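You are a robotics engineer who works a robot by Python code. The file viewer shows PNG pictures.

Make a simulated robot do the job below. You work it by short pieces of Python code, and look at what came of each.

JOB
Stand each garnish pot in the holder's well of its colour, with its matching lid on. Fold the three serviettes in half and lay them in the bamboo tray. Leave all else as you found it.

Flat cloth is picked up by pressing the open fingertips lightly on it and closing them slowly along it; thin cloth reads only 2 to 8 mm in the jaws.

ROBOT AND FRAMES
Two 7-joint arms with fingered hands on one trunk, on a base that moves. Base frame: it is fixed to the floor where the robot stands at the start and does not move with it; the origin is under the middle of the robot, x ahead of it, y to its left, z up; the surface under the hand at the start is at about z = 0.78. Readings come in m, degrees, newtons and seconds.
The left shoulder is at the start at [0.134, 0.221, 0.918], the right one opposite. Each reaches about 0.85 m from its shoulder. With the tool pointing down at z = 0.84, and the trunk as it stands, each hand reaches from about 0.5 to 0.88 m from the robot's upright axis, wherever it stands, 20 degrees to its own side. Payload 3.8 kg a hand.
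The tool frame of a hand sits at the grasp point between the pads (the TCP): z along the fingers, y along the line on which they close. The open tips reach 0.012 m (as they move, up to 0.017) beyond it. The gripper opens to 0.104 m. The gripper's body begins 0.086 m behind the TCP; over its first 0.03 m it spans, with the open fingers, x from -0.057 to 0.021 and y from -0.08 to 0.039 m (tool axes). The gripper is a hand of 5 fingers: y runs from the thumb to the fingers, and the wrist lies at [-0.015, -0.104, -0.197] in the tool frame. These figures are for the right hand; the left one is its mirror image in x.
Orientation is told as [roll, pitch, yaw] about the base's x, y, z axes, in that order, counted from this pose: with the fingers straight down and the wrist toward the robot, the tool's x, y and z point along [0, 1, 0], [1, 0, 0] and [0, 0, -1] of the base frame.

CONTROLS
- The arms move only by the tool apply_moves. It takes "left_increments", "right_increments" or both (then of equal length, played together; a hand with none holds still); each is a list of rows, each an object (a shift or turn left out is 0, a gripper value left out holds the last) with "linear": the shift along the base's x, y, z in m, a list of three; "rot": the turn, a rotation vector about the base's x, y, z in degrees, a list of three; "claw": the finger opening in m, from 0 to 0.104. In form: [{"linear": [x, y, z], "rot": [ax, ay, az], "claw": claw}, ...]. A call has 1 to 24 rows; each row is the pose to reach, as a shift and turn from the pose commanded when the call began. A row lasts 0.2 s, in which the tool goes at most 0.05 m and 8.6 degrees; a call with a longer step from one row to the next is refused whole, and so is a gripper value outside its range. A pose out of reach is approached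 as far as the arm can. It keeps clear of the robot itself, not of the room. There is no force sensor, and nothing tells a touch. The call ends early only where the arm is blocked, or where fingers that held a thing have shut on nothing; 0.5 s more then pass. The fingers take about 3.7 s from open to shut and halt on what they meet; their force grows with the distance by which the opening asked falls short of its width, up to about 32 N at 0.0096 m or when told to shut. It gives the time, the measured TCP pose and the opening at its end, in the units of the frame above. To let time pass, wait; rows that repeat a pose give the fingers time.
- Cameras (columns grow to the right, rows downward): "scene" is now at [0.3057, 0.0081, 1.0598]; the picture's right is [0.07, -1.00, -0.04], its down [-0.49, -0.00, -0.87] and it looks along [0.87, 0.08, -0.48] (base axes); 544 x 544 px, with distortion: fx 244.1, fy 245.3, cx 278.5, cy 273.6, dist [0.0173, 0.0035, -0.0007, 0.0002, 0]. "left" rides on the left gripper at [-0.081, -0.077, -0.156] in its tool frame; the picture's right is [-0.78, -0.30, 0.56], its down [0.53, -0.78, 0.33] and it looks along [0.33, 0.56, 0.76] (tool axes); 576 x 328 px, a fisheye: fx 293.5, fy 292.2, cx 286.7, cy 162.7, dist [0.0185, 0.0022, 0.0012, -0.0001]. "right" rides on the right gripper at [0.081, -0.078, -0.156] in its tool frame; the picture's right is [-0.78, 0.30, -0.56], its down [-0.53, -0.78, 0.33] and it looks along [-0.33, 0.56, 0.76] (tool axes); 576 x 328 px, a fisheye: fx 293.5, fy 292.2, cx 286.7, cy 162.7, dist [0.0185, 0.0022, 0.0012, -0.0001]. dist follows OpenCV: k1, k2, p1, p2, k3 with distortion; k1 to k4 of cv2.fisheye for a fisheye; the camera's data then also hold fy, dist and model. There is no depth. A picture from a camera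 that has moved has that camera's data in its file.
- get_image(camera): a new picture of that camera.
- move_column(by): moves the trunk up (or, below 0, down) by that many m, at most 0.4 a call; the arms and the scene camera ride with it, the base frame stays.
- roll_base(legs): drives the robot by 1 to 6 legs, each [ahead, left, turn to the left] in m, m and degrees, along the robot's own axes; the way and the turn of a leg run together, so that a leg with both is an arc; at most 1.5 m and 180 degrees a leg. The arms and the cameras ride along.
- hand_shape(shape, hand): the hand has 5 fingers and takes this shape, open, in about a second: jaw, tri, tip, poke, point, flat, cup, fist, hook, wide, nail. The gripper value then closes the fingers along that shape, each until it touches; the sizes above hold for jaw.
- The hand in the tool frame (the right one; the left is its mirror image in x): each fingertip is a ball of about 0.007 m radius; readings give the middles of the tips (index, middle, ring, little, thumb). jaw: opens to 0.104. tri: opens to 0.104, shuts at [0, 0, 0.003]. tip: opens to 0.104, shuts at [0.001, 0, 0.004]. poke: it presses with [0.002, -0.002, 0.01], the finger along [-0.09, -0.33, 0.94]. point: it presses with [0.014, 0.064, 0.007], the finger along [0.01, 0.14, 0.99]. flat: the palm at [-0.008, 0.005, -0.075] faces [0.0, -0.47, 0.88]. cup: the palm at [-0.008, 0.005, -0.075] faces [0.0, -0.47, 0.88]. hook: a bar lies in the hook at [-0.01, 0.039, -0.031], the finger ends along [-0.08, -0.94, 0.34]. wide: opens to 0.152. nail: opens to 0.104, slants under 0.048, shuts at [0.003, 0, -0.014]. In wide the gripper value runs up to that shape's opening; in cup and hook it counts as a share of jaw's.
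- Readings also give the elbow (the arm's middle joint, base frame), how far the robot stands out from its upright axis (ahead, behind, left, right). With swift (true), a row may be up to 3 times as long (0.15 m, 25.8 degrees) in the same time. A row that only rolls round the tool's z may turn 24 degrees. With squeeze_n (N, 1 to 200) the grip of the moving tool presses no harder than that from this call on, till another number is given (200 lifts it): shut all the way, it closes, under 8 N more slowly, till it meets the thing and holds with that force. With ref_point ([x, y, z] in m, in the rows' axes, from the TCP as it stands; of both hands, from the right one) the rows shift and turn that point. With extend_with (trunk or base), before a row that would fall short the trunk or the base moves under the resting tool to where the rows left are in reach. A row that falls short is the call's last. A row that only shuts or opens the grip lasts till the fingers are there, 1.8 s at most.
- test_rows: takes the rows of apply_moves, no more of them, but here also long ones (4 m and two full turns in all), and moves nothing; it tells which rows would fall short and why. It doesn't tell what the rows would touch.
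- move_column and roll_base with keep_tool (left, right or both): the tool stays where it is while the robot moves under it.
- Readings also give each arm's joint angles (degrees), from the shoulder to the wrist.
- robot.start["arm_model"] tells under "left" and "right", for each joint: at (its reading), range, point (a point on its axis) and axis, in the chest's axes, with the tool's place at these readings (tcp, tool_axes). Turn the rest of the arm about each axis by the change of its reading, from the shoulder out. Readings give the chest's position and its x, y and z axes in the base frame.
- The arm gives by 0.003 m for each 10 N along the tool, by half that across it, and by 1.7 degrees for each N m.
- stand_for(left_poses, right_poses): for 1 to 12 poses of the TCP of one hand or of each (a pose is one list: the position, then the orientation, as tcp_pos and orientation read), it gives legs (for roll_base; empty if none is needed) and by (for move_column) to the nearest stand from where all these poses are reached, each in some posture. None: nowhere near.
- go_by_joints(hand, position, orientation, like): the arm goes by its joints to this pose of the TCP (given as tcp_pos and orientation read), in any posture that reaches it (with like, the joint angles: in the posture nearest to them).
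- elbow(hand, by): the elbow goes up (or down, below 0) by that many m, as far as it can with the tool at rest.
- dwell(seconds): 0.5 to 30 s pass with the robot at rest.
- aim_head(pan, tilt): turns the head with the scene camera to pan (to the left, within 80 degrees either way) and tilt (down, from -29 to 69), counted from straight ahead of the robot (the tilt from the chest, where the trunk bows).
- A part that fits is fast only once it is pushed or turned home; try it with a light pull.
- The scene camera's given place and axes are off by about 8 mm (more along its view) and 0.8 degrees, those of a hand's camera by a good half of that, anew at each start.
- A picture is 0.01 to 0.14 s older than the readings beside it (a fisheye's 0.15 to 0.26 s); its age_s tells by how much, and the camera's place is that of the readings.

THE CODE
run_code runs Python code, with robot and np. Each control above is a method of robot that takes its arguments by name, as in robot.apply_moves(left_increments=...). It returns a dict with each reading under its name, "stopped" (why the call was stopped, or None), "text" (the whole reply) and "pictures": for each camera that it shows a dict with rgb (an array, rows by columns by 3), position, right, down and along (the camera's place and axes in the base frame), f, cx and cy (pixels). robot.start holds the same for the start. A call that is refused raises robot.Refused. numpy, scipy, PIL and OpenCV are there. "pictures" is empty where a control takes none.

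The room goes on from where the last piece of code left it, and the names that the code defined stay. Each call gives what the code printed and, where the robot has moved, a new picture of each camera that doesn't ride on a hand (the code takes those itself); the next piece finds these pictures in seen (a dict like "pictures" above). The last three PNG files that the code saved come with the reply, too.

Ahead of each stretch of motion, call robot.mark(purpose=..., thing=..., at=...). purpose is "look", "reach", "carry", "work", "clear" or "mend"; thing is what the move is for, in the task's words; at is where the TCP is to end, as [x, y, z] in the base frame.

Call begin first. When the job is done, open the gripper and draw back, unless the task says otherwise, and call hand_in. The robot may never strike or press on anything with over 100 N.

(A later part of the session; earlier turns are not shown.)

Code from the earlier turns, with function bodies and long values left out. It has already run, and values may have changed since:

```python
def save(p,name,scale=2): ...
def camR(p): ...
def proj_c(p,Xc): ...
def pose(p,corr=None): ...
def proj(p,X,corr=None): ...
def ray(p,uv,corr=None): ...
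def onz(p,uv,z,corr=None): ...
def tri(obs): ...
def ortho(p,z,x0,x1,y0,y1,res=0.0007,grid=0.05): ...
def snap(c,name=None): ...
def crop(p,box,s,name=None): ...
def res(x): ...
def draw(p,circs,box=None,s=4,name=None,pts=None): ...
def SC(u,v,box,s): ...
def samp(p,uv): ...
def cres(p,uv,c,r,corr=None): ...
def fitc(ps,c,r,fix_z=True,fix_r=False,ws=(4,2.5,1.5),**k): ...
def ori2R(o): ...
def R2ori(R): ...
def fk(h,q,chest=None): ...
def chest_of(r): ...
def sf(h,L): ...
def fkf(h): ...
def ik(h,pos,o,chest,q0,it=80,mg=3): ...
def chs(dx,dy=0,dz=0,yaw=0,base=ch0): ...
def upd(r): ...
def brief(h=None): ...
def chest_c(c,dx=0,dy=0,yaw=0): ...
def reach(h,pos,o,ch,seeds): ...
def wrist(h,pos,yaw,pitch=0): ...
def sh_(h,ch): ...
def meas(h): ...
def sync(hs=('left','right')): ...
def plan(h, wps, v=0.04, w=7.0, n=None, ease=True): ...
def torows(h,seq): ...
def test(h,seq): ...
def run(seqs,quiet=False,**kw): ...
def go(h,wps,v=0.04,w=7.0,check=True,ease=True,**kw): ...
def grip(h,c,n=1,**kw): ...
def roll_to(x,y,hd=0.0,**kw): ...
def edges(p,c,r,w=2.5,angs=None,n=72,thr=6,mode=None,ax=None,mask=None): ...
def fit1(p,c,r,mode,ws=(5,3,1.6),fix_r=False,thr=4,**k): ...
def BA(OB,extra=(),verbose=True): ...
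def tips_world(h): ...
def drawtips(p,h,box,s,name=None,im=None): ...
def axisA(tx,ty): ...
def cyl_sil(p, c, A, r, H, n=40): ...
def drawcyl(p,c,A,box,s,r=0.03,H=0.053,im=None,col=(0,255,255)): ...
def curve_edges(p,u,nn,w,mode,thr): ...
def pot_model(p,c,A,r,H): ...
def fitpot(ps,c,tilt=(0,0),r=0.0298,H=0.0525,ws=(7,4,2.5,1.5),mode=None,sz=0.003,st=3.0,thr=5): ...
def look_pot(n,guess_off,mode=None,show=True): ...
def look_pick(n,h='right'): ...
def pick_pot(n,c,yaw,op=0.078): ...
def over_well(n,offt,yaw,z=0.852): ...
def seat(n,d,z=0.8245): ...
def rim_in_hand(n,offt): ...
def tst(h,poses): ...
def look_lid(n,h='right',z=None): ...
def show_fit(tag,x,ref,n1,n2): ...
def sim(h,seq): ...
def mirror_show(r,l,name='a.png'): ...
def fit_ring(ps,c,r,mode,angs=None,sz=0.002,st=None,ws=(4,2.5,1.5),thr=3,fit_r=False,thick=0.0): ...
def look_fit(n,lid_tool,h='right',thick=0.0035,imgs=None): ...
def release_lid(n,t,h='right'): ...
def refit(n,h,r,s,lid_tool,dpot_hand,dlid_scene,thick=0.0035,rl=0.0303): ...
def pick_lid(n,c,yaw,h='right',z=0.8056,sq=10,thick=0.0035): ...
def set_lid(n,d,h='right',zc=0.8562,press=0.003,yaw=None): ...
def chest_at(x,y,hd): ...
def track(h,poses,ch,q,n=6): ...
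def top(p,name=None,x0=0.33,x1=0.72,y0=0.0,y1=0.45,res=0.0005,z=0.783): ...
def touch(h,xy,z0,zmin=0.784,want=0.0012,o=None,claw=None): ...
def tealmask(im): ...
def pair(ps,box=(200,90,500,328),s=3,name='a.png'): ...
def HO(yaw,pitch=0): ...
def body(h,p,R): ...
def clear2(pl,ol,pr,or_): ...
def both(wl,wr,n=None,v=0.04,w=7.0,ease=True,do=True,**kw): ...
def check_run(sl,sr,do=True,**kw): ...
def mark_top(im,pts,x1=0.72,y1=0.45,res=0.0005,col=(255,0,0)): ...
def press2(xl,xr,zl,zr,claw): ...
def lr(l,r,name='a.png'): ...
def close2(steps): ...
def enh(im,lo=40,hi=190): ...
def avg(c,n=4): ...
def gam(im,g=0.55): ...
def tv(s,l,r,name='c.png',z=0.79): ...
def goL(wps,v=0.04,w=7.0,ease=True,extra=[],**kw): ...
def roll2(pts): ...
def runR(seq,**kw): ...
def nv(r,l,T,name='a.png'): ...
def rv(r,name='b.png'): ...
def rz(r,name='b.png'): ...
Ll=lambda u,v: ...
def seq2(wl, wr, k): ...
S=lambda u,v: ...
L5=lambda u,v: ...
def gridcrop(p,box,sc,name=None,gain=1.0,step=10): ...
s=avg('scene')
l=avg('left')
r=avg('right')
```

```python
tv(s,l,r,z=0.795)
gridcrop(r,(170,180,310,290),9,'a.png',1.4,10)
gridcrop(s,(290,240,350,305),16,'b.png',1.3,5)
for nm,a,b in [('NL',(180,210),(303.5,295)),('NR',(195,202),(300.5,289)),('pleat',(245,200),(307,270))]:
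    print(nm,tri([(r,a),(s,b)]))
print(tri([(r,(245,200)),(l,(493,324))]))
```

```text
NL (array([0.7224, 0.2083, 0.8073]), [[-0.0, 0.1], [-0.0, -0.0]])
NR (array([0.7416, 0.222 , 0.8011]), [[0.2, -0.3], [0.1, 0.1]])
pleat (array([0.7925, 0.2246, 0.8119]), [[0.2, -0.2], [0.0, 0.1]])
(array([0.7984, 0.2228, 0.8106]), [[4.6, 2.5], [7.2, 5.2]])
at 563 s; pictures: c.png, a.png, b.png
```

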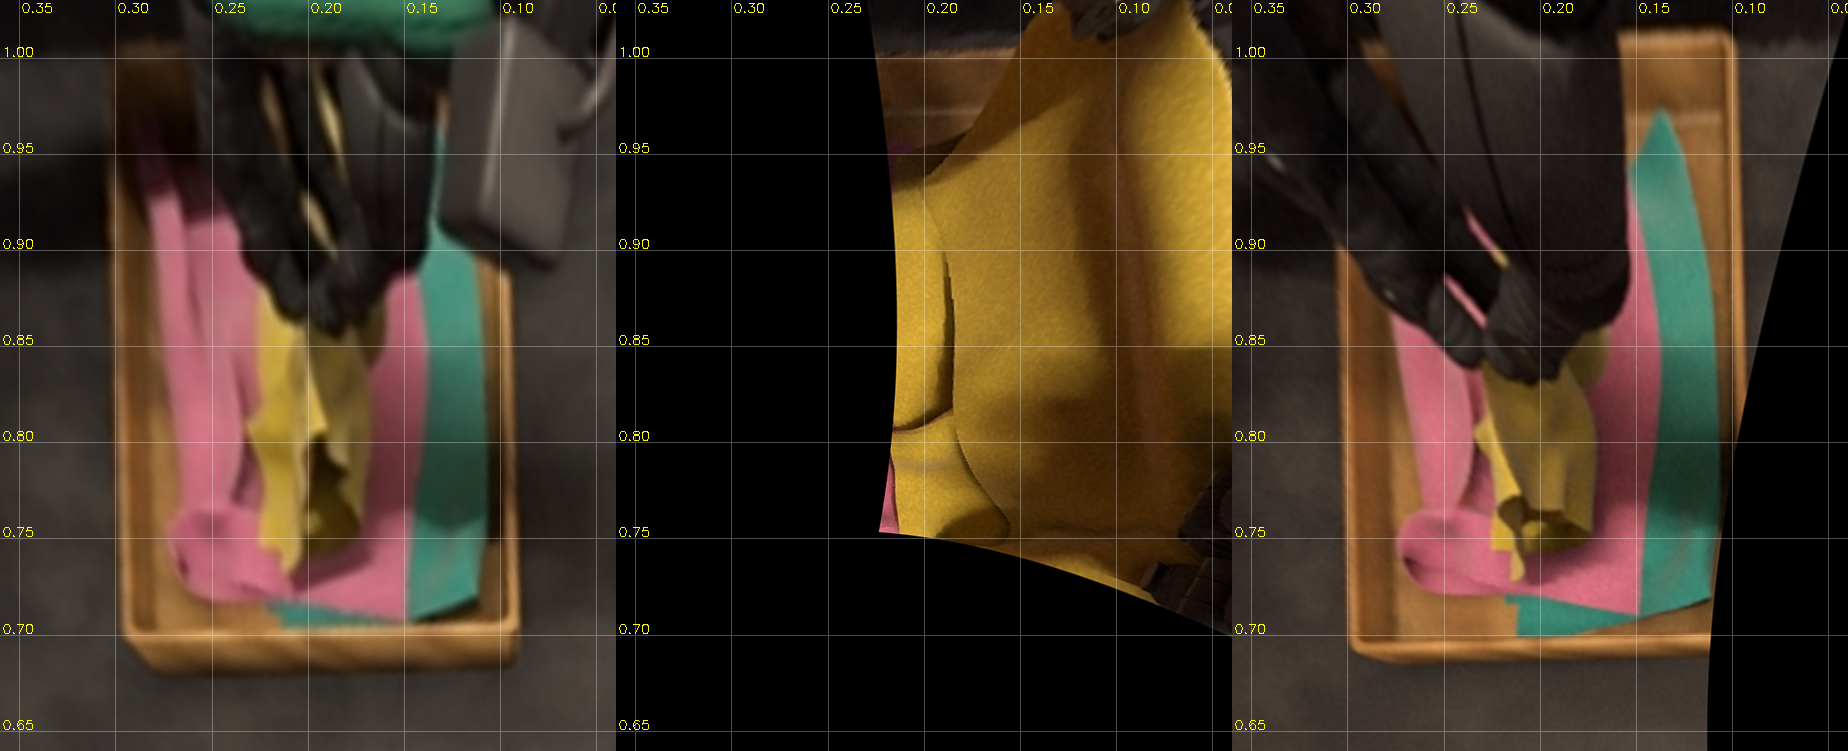

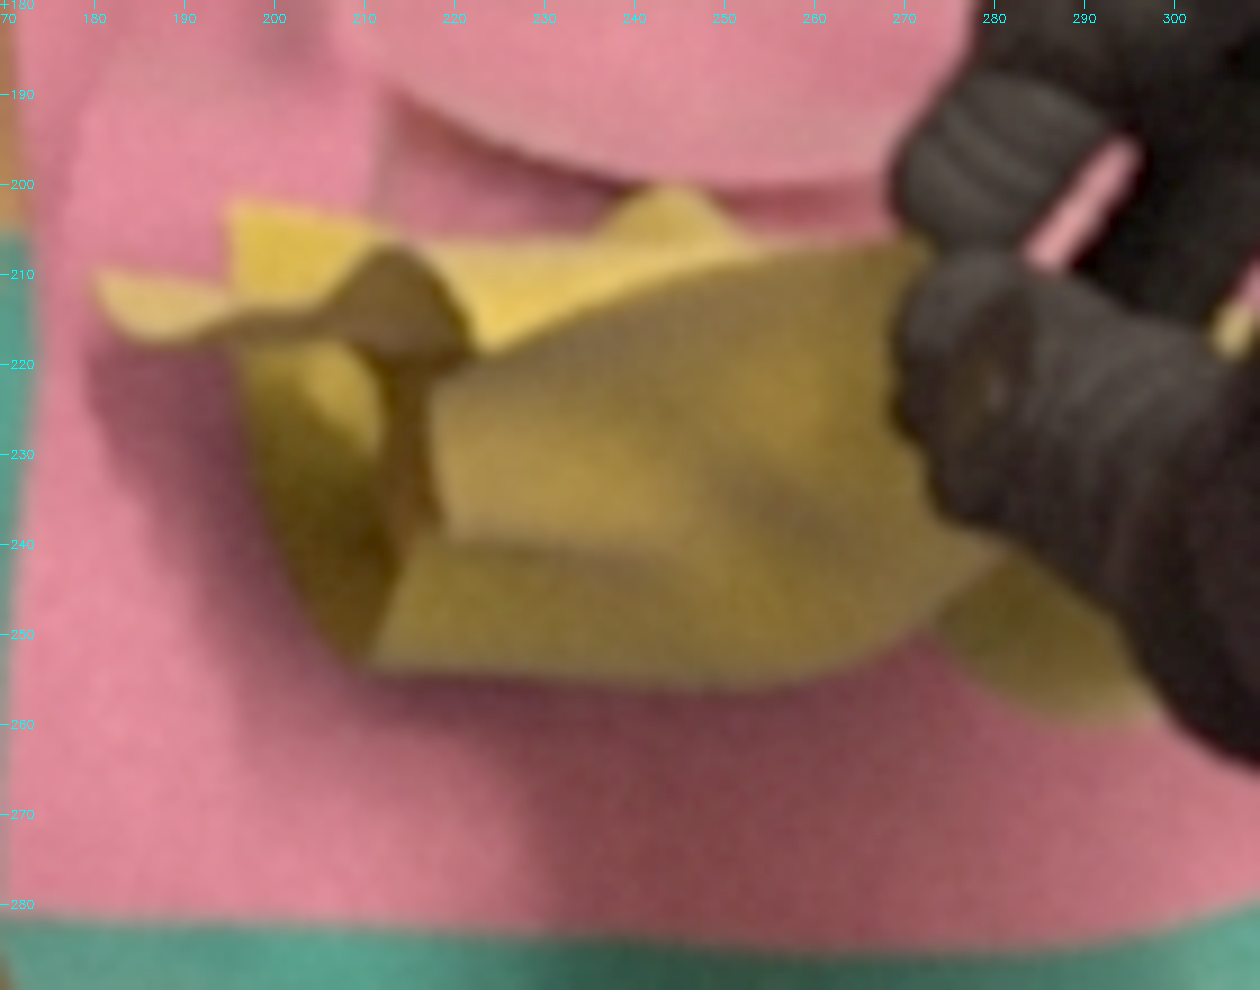

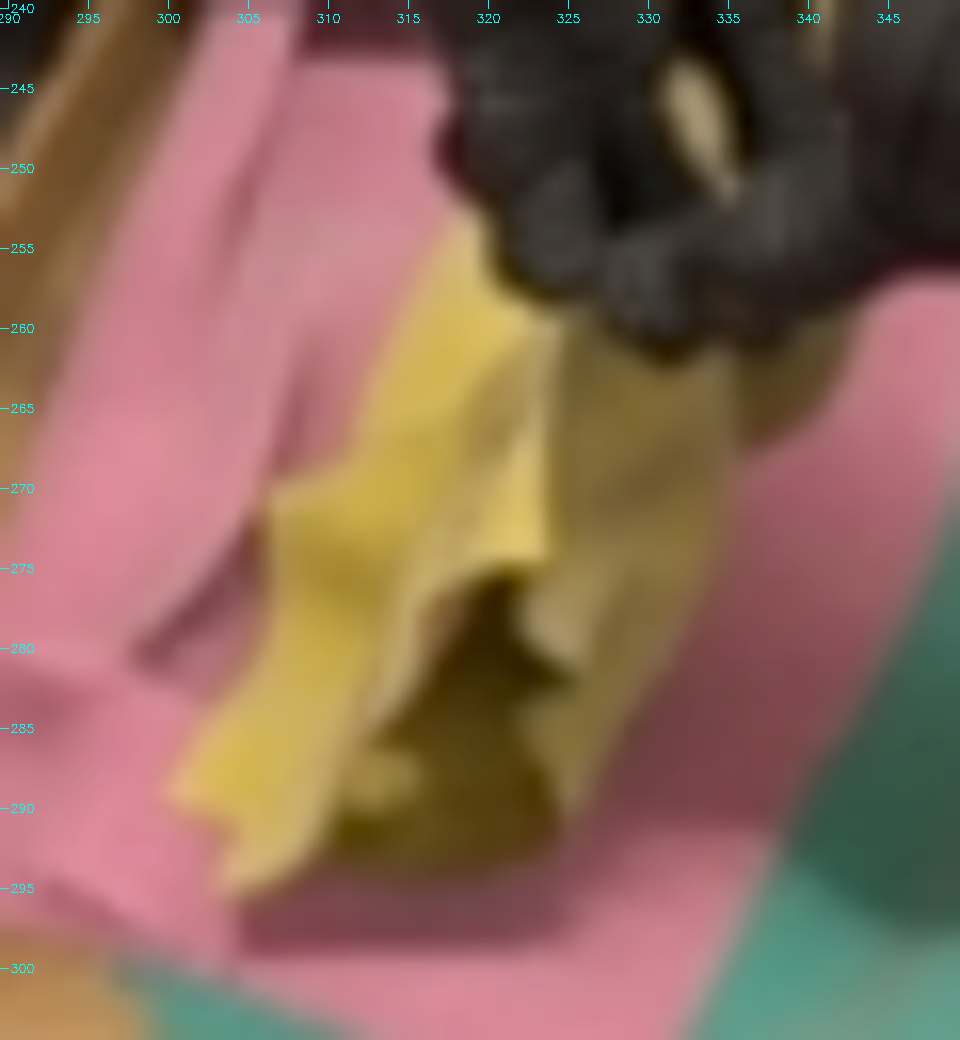

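```python
robot.mark(purpose='carry',thing='yellow serviette',at=[0.762,0.20,0.878])
both([((0.916,0.205,0.897),HO(-64,29))],[((0.762,0.20,0.880),HO(62,17))],v=0.012)
s=avg('scene'); l=avg('left'); r=avg('right')
tv(s,l,r,z=0.795)
gridcrop(r,(150,140,350,310),6,'a.png',1.3,20)
gridcrop(l,(240,140,576,328),4,'b.png',1.6,20)
```

```text
rows 5 hand gap, shelf gap [0.057 0.028] elbow y 0.428 ['every row is in reach']
left [0.9153, 0.2055, 0.8977] [0.0, -28.9, -63.9] w 0.0037 err mm [-0.7  0.5  0.7] q [83.4, 38.3, -57.3, 55.2, 122.8, -59.6, -66.2] elb [0.5199, 0.418, 0.9961] trunk -0.153 t 564.6
right [0.7617, 0.1999, 0.8809] [-0.1, -17.0, 62.1] w 0.0058 err mm [-0.3 -0.1  0.9] q [104.9, 17.6, -95.6, 89.4, -103.2, 31.9, -162.4] elb [0.5679, -0.2458, 1.0689] trunk -0.153 t 564.6
at 565 s; pictures: scene, c.png, a.png, b.png
```

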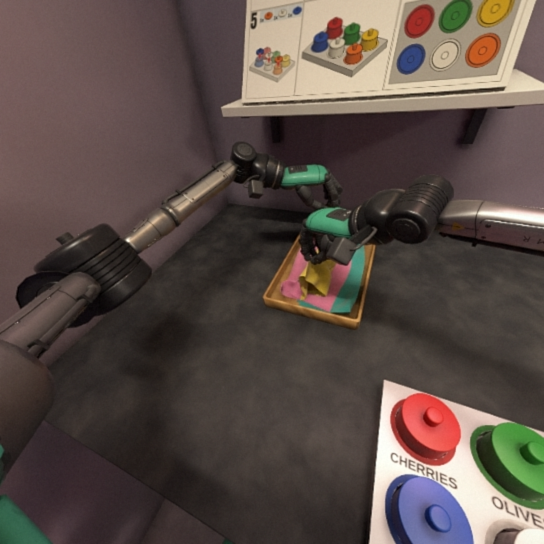

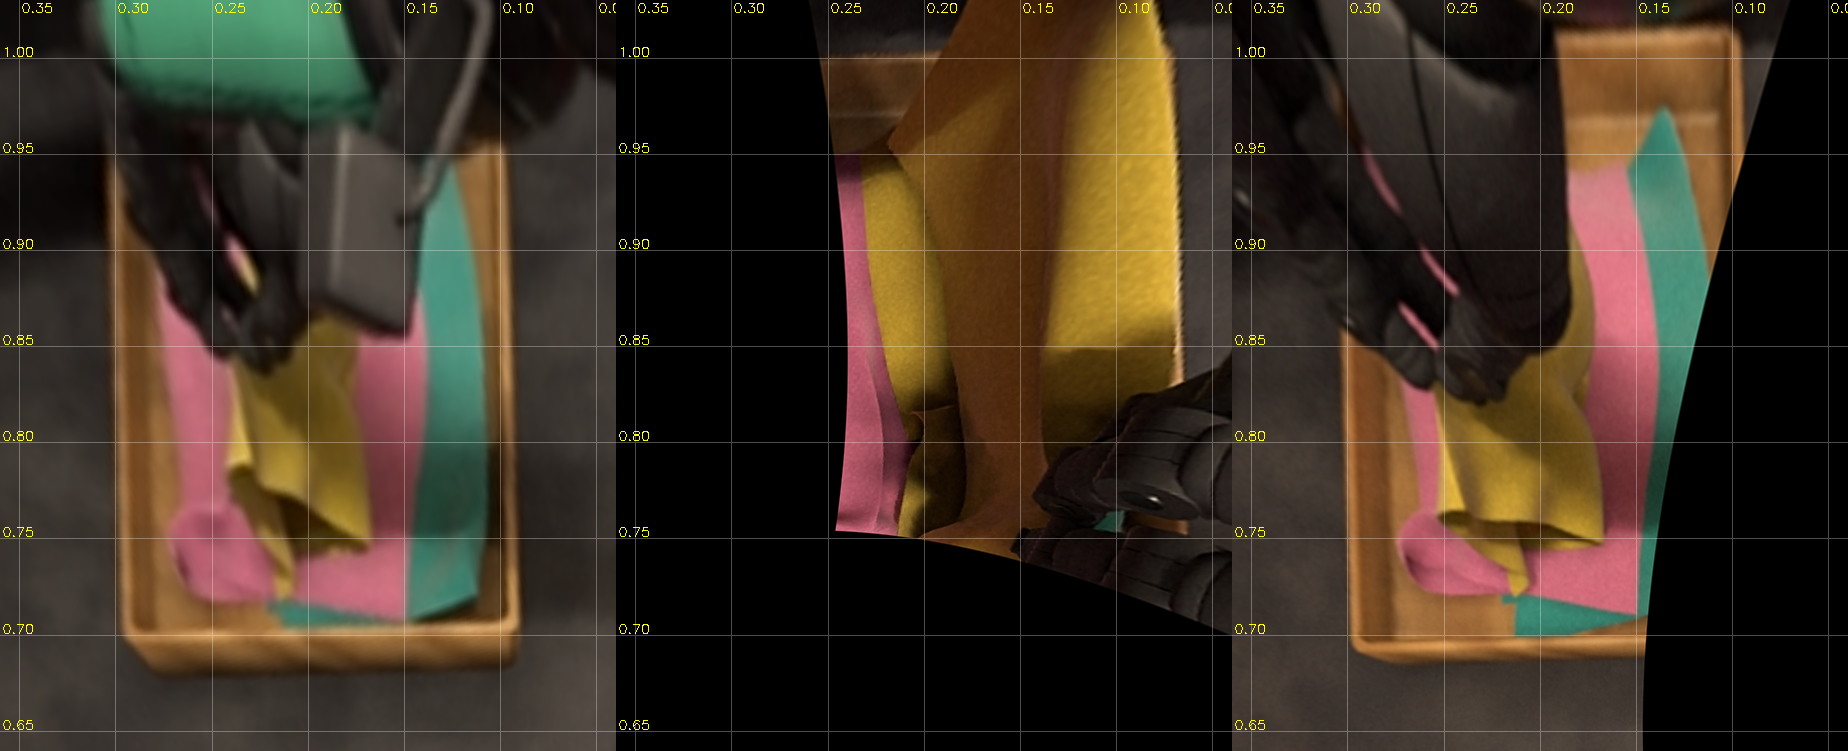

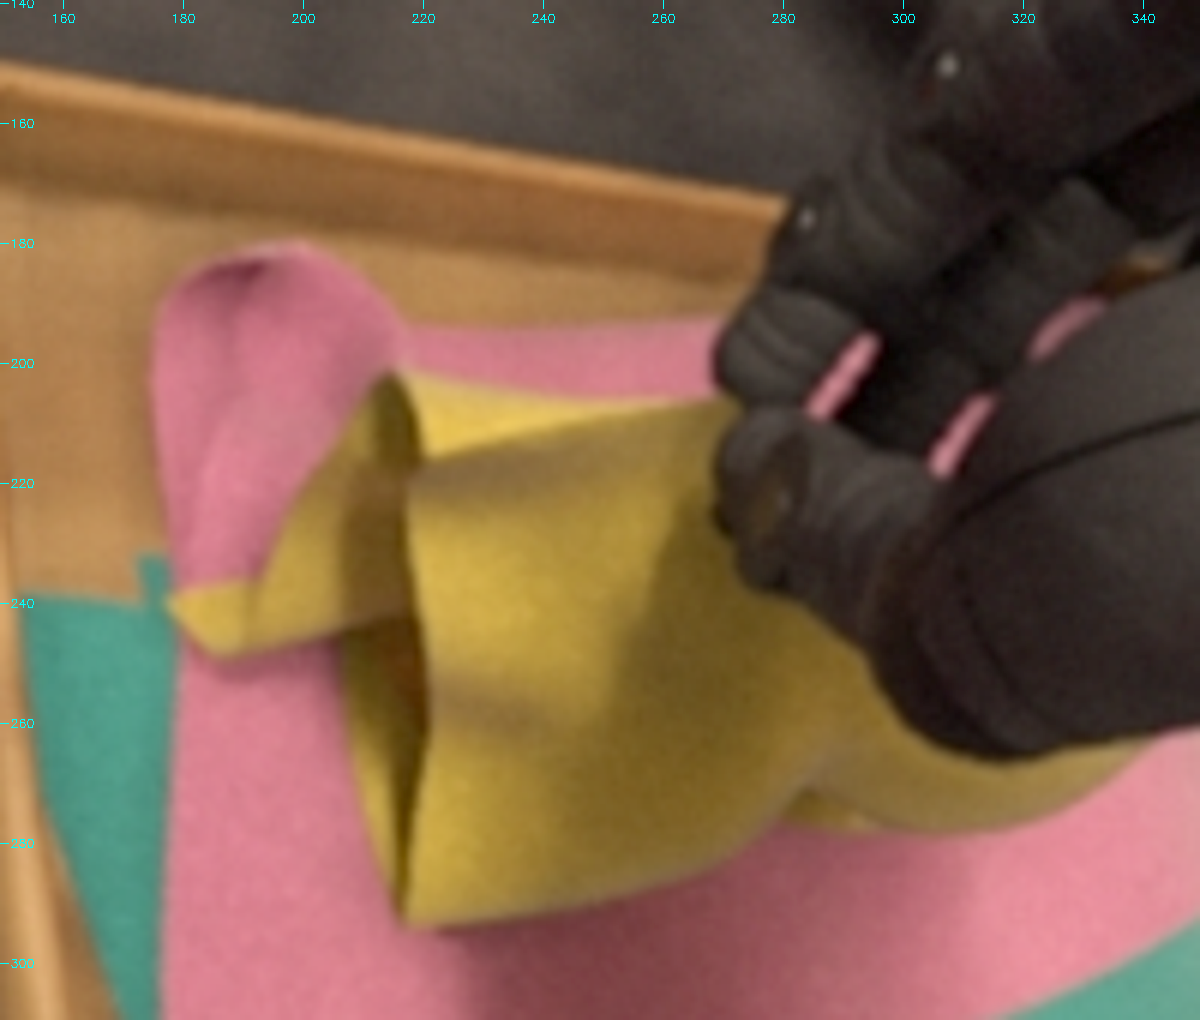

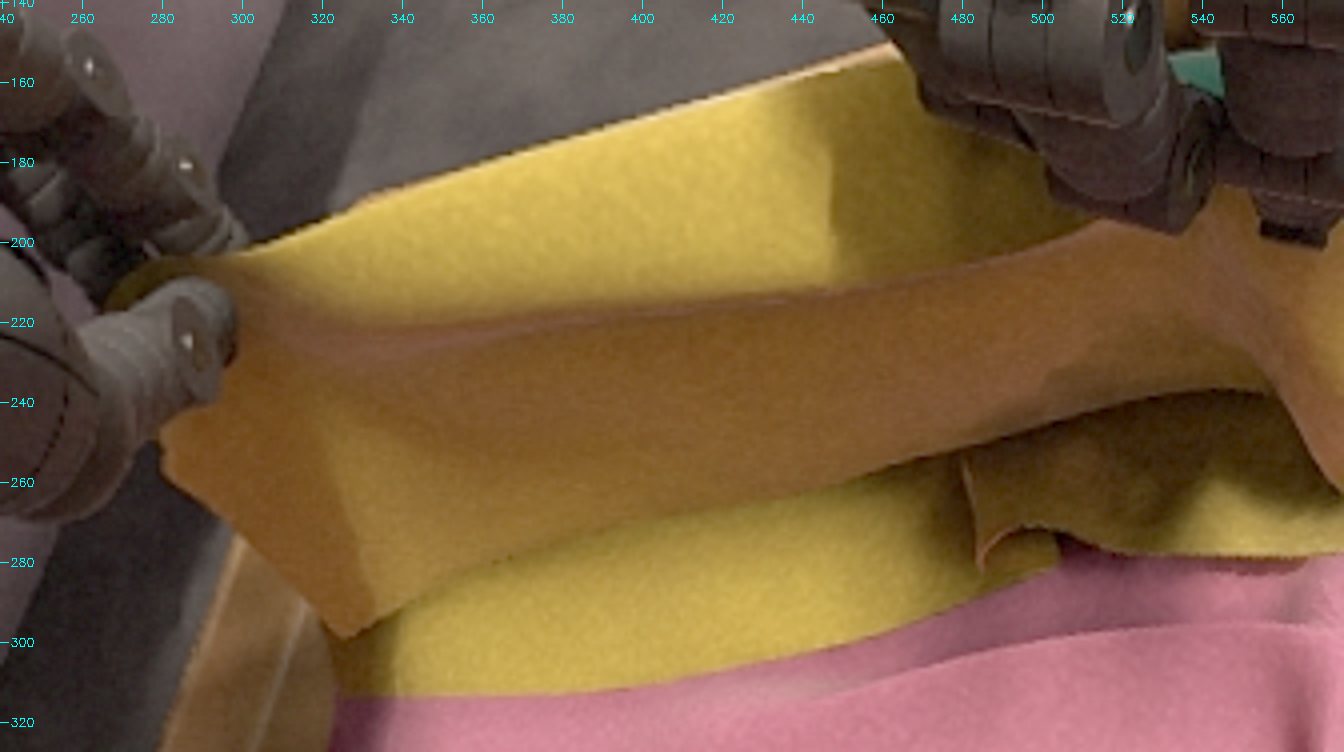

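```python
robot.mark(purpose='mend',thing='yellow serviette',at=[0.746,0.262,0.944])
both([((0.910,0.225,0.925),HO(-64,33)),((0.902,0.262,0.946),HO(-65,36))],[((0.755,0.222,0.918),HO(62,17)),((0.746,0.262,0.944),HO(63,17))],v=0.018)
s=avg('scene'); l=avg('left'); r=avg('right')
gridcrop(s,(245,185,375,330),8,'c.png',1.2,10)
gridcrop(r,(100,150,400,328),4,'a.png',1.3,20)
gridcrop(l,(240,120,576,328),4,'b.png',1.6,20)
```

```text
rows 7 hand gap, shelf gap [0.055 0.024] elbow y 0.455 ['every row is in reach']
left [0.9008, 0.2625, 0.9464] [0.0, -35.8, -64.8] w 0.0037 err mm [-1.2  0.5  0.4] q [82.1, 43.6, -49.5, 54.6, 128.5, -66.8, -70.3] elb [0.5029, 0.4421, 1.0] trunk -0.153 t 566.6
right [0.7462, 0.2621, 0.9451] [-0.1, -16.9, 62.9] w 0.0058 err mm [0.2 0.1 1.1] q [110.1, 7.2, -91.3, 82.4, -99.4, 38.2, -160.5] elb [0.5729, -0.193, 1.0981] trunk -0.153 t 566.6
at 568 s; pictures: scene, c.png, a.png, b.png
```

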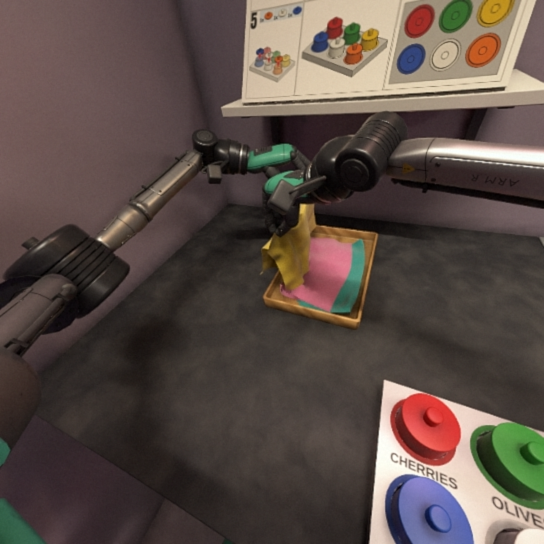

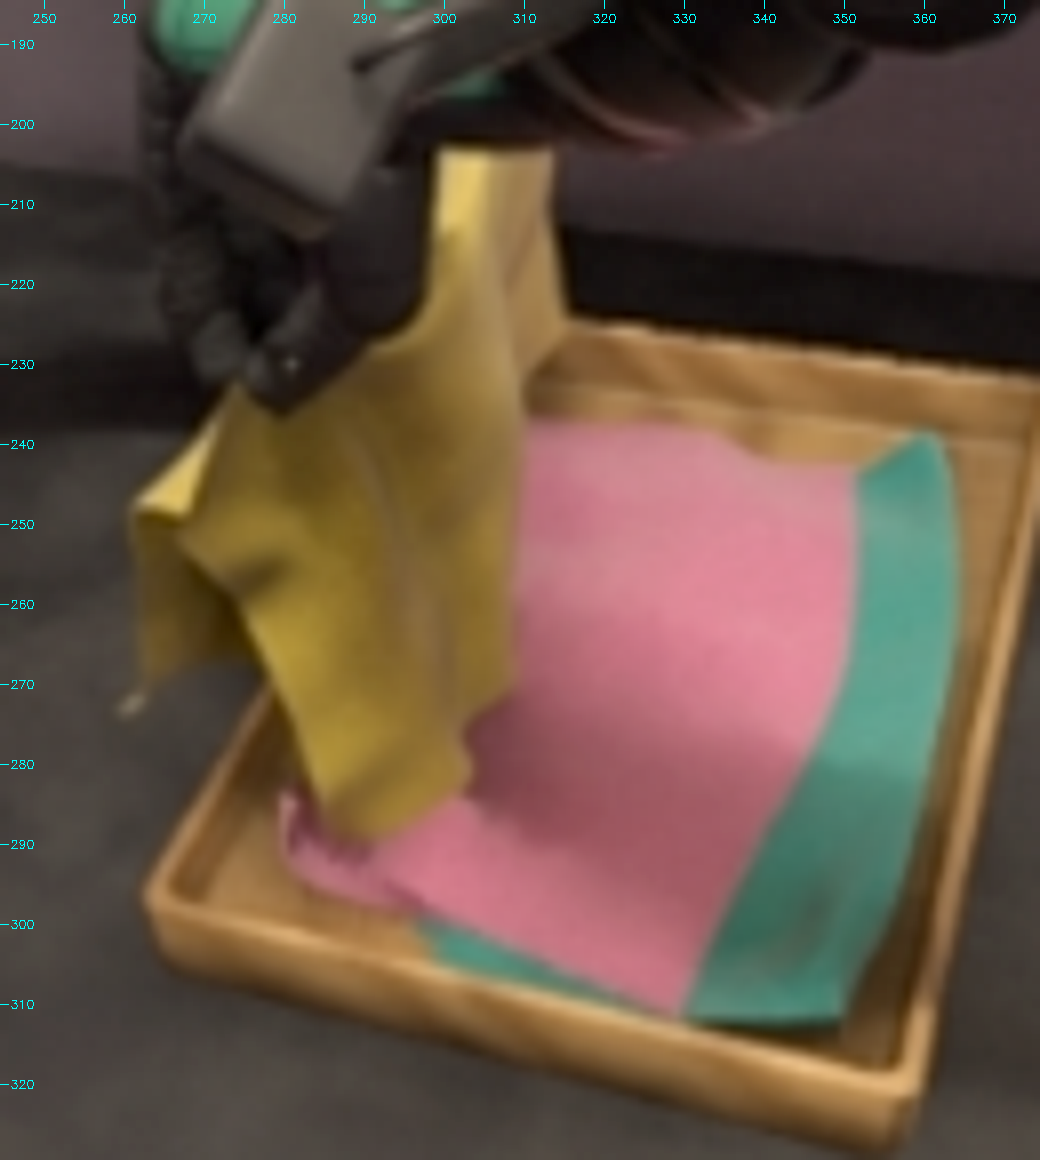

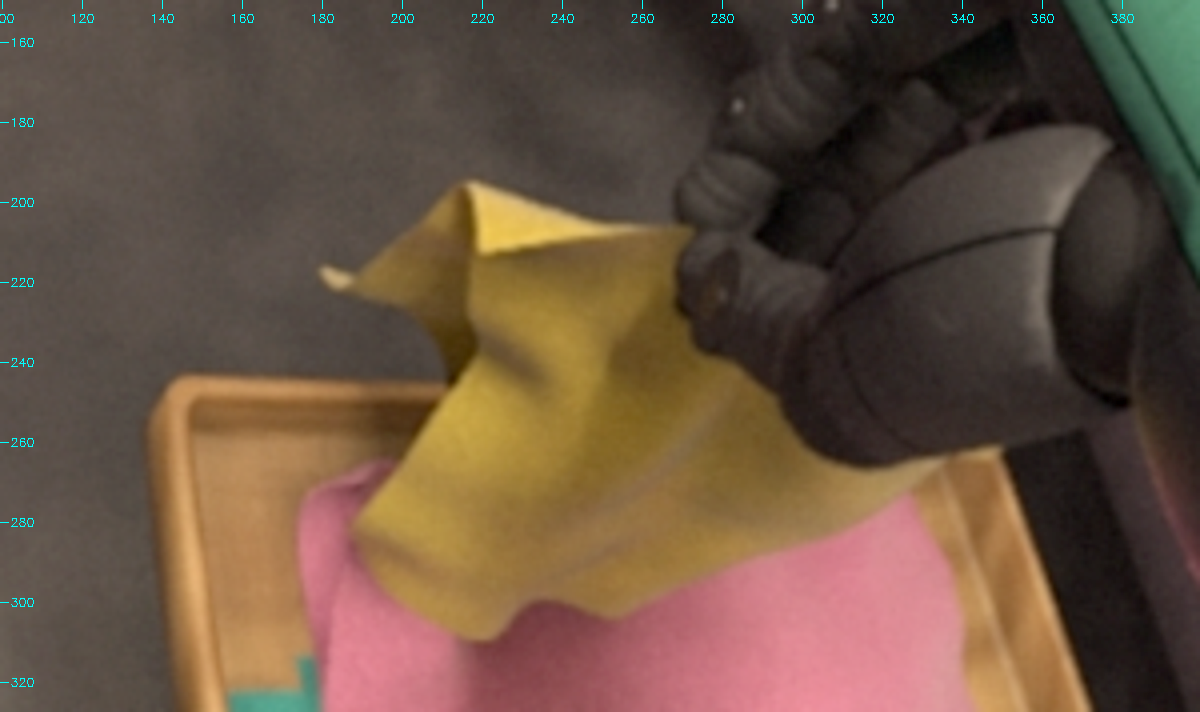

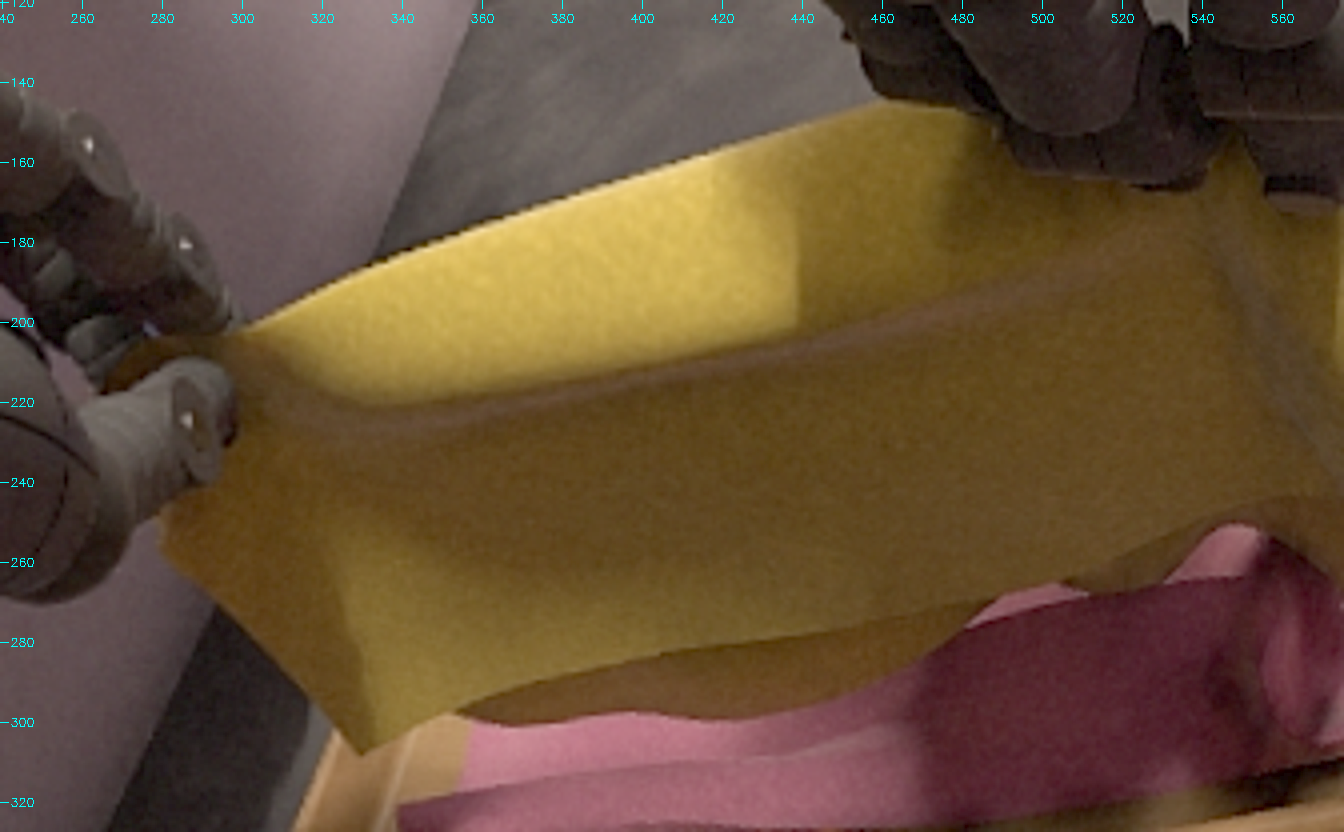

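```python
robot.mark(purpose='carry',thing='yellow serviette',at=[0.775,0.25,0.932])
both([((0.931,0.252,0.934),HO(-62,37))],[((0.776,0.250,0.932),HO(63,16))],v=0.011)
s=avg('scene'); l=avg('left'); r=avg('right')
gridcrop(s,(245,185,375,330),8,'c.png',1.2,10)
gridcrop(r,(100,150,400,328),4,'a.png',1.3,20)
gridcrop(l,(240,120,576,328),4,'b.png',1.6,20)
```

```text
rows 5 hand gap, shelf gap [0.049 0.019] elbow y 0.452 ['every row is in reach']
left [0.9303, 0.2522, 0.9346] [0.4, -36.9, -62.3] w 0.0037 err mm [-0.7  0.2  0.6] q [84.3, 38.4, -51.5, 46.6, 129.1, -64.4, -73.6] elb [0.5208, 0.42, 1.002] trunk -0.153 t 569.4
right [0.7762, 0.2505, 0.9325] [0.0, -16.2, 62.8] w 0.0058 err mm [0.2 0.5 0.5] q [107.6, 6.7, -90.3, 76.2, -94.4, 38.3, -169.9] elb [0.5739, -0.1911, 1.0849] trunk -0.153 t 569.4
at 570 s; pictures: scene, c.png, a.png, b.png
```

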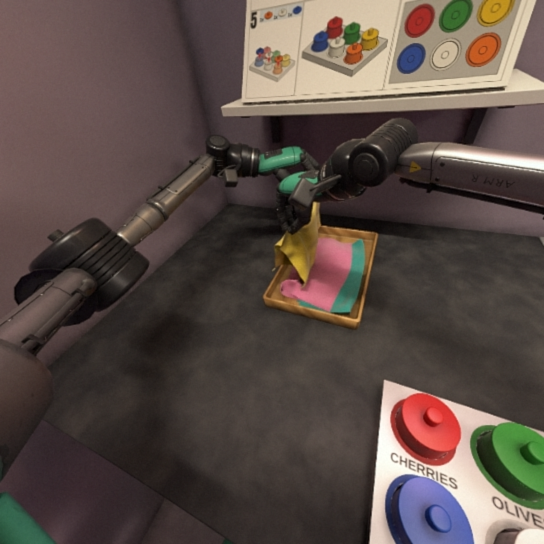

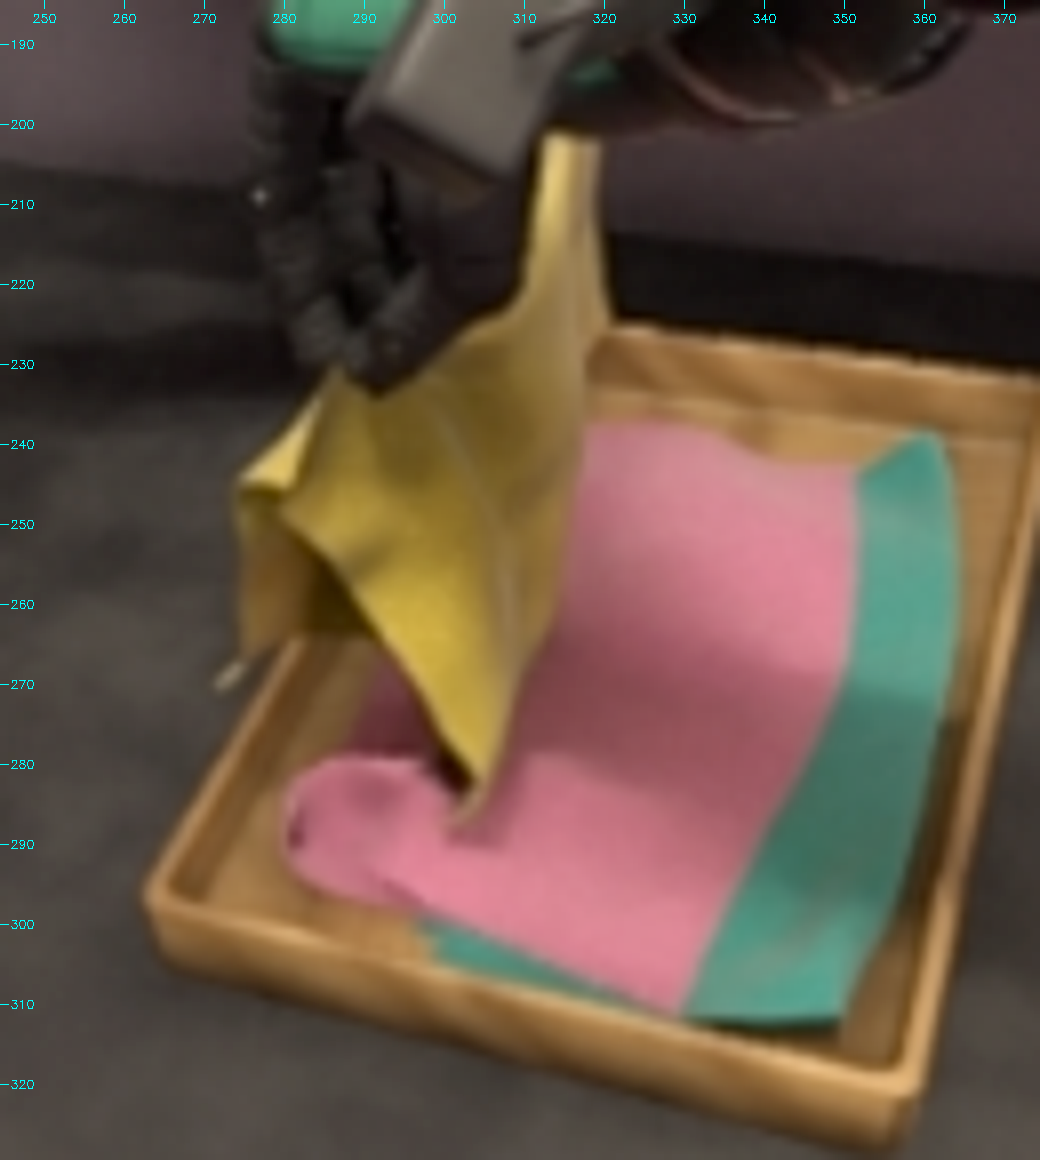

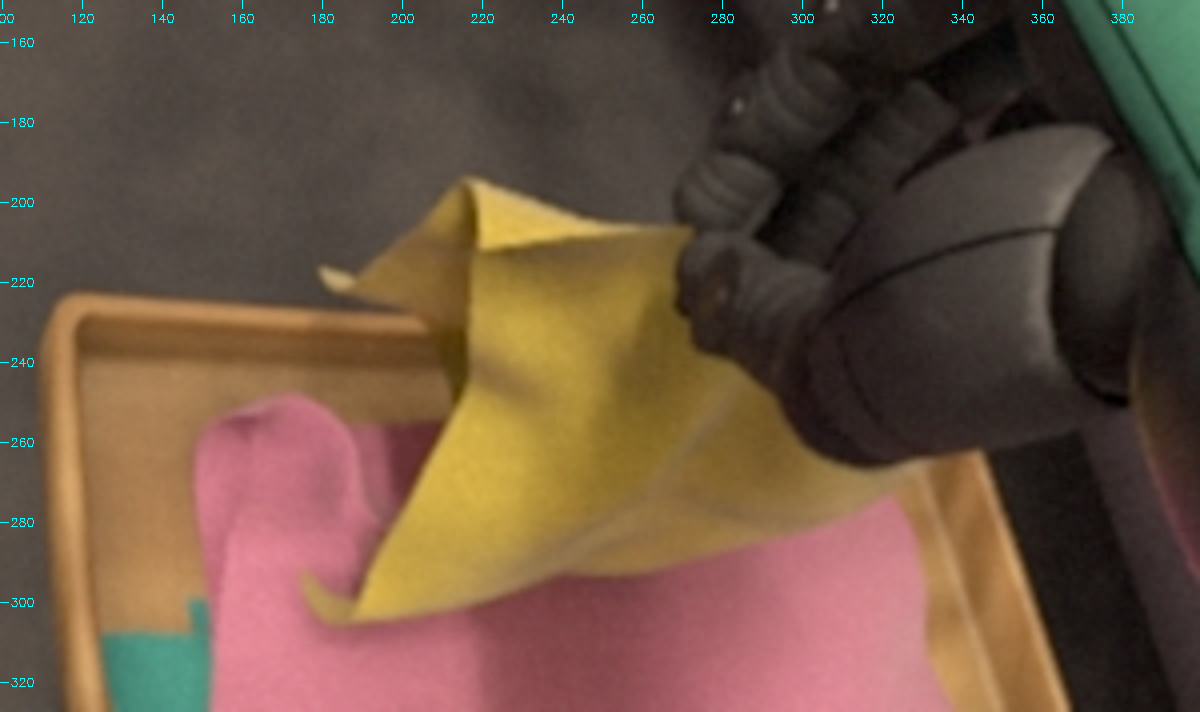

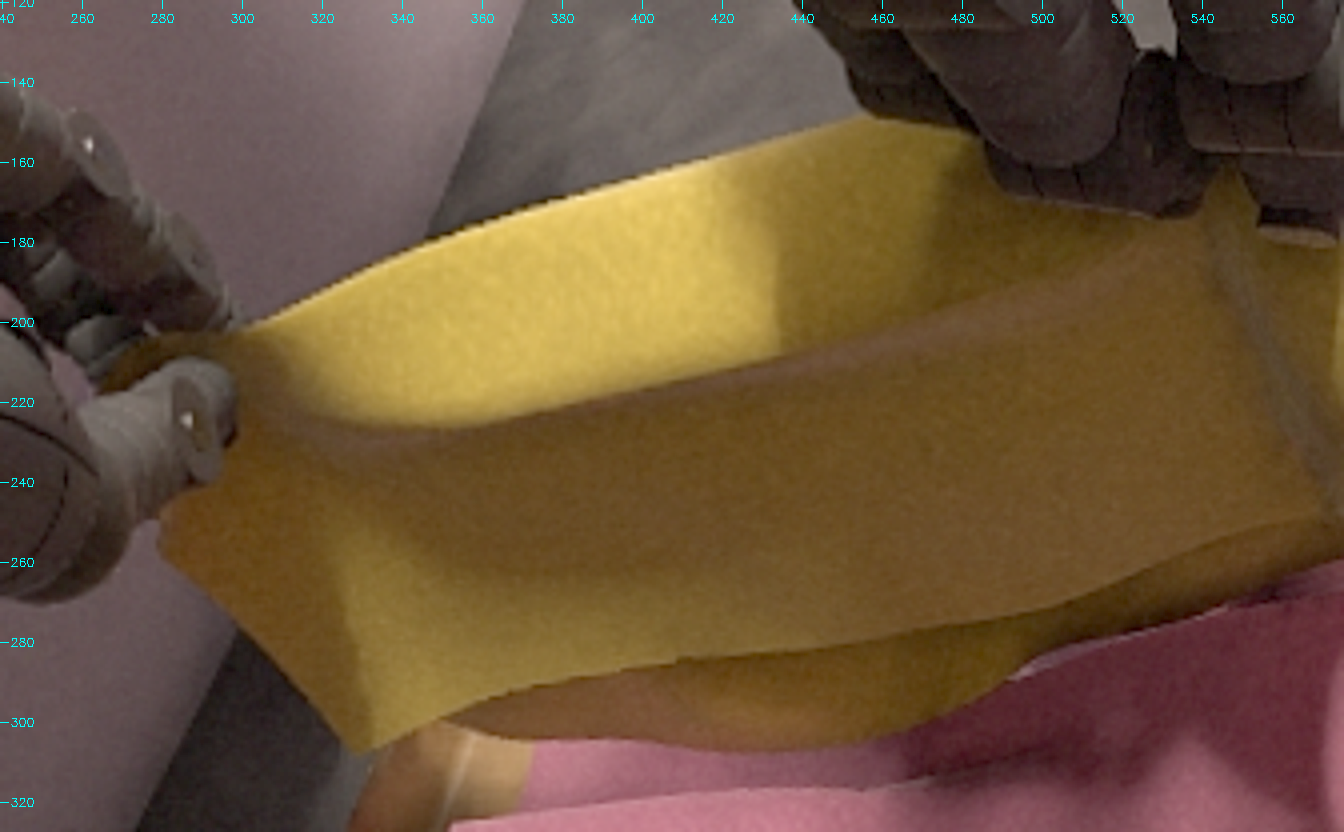

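```python
print('NR',tri([(r,(175,292)),(s,(300.5,287))]),'heel',tri([(r,(186,305)),(s,(304,285))]))
for z in (0.79,0.80,0.81):
    print(z,'bottom edge L',onz(l,[(350,300),(380,305),(440,307),(470,301),(495,287),(540,272),(570,259)],z).round(3).tolist())
    print('   R',onz(r,[(175,292),(186,305),(215,301),(240,293),(260,292),(300,283),(323,274)],z).round(3).tolist())
```

```text
NR (array([0.7432, 0.2253, 0.8049]), [[1.1, 2.5], [-1.1, -0.0]]) heel (array([0.7496, 0.2158, 0.8079]), [[-0.6, -1.0], [0.5, -0.0]])
0.79 bottom edge L [[0.986, 0.232, 0.79], [0.947, 0.237, 0.79], [0.884, 0.239, 0.79], [0.858, 0.235, 0.79], [0.838, 0.224, 0.79], [0.8, 0.216, 0.79], [0.775, 0.21, 0.79]]
   R [[0.748, 0.23, 0.79], [0.757, 0.217, 0.79], [0.789, 0.219, 0.79], [0.82, 0.226, 0.79], [0.846, 0.225, 0.79], [0.909, 0.23, 0.79], [0.956, 0.238, 0.79]]
0.8 bottom edge L [[0.977, 0.238, 0.8], [0.939, 0.242, 0.8], [0.88, 0.244, 0.8], [0.855, 0.24, 0.8], [0.836, 0.23, 0.8], [0.8, 0.222, 0.8], [0.775, 0.216, 0.8]]
   R [[0.744, 0.228, 0.8], [0.753, 0.216, 0.8], [0.784, 0.218, 0.8], [0.814, 0.224, 0.8], [0.839, 0.223, 0.8], [0.9, 0.228, 0.8], [0.944, 0.236, 0.8]]
0.81 bottom edge L [[0.968, 0.243, 0.81], [0.932, 0.247, 0.81], [0.876, 0.249, 0.81], [0.852, 0.245, 0.81], [0.833, 0.235, 0.81], [0.799, 0.228, 0.81], [0.776, 0.222, 0.81]]
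   R [[0.741, 0.227, 0.81], [0.749, 0.215, 0.81], [0.778, 0.216, 0.81], [0.807, 0.222, 0.81], [0.831, 0.221, 0.81], [0.89, 0.226, 0.81], [0.933, 0.234, 0.81]]
at 570 s; pictures: none, as the robot has not moved
```

```python
both([((0.930,0.232,0.918),HO(-62,34)),((0.928,0.222,0.897),HO(-62,30))],[((0.775,0.226,0.918),HO(63,16)),((0.773,0.214,0.897),HO(62,16))],v=0.011)
s=avg('scene'); l=avg('left'); r=avg('right')
tv(s,l,r,z=0.797)
gridcrop(r,(150,160,350,328),6,'a.png',1.3,20)
gridcrop(l,(240,140,576,328),4,'b.png',1.6,20)
```

```text
rows 6 hand gap, shelf gap [0.05 0.02] elbow y 0.431 ['every row is in reach']
left [0.9273, 0.2221, 0.8978] [0.2, -30.2, -62.2] w 0.0037 err mm [-0.7  0.1  0.8] q [83.4, 37.1, -55.5, 50.7, 123.3, -60.3, -68.7] elb [0.5231, 0.414, 0.996] trunk -0.153 t 571.5
right [0.7727, 0.2145, 0.898] [0.0, -16.2, 62.0] w 0.0058 err mm [-0.3  0.5  1. ] q [106.1, 13.8, -94.0, 84.0, -98.2, 34.3, -166.4] elb [0.5709, -0.2269, 1.0759] trunk -0.153 t 571.5
at 572 s; pictures: scene, c.png, a.png, b.png
```

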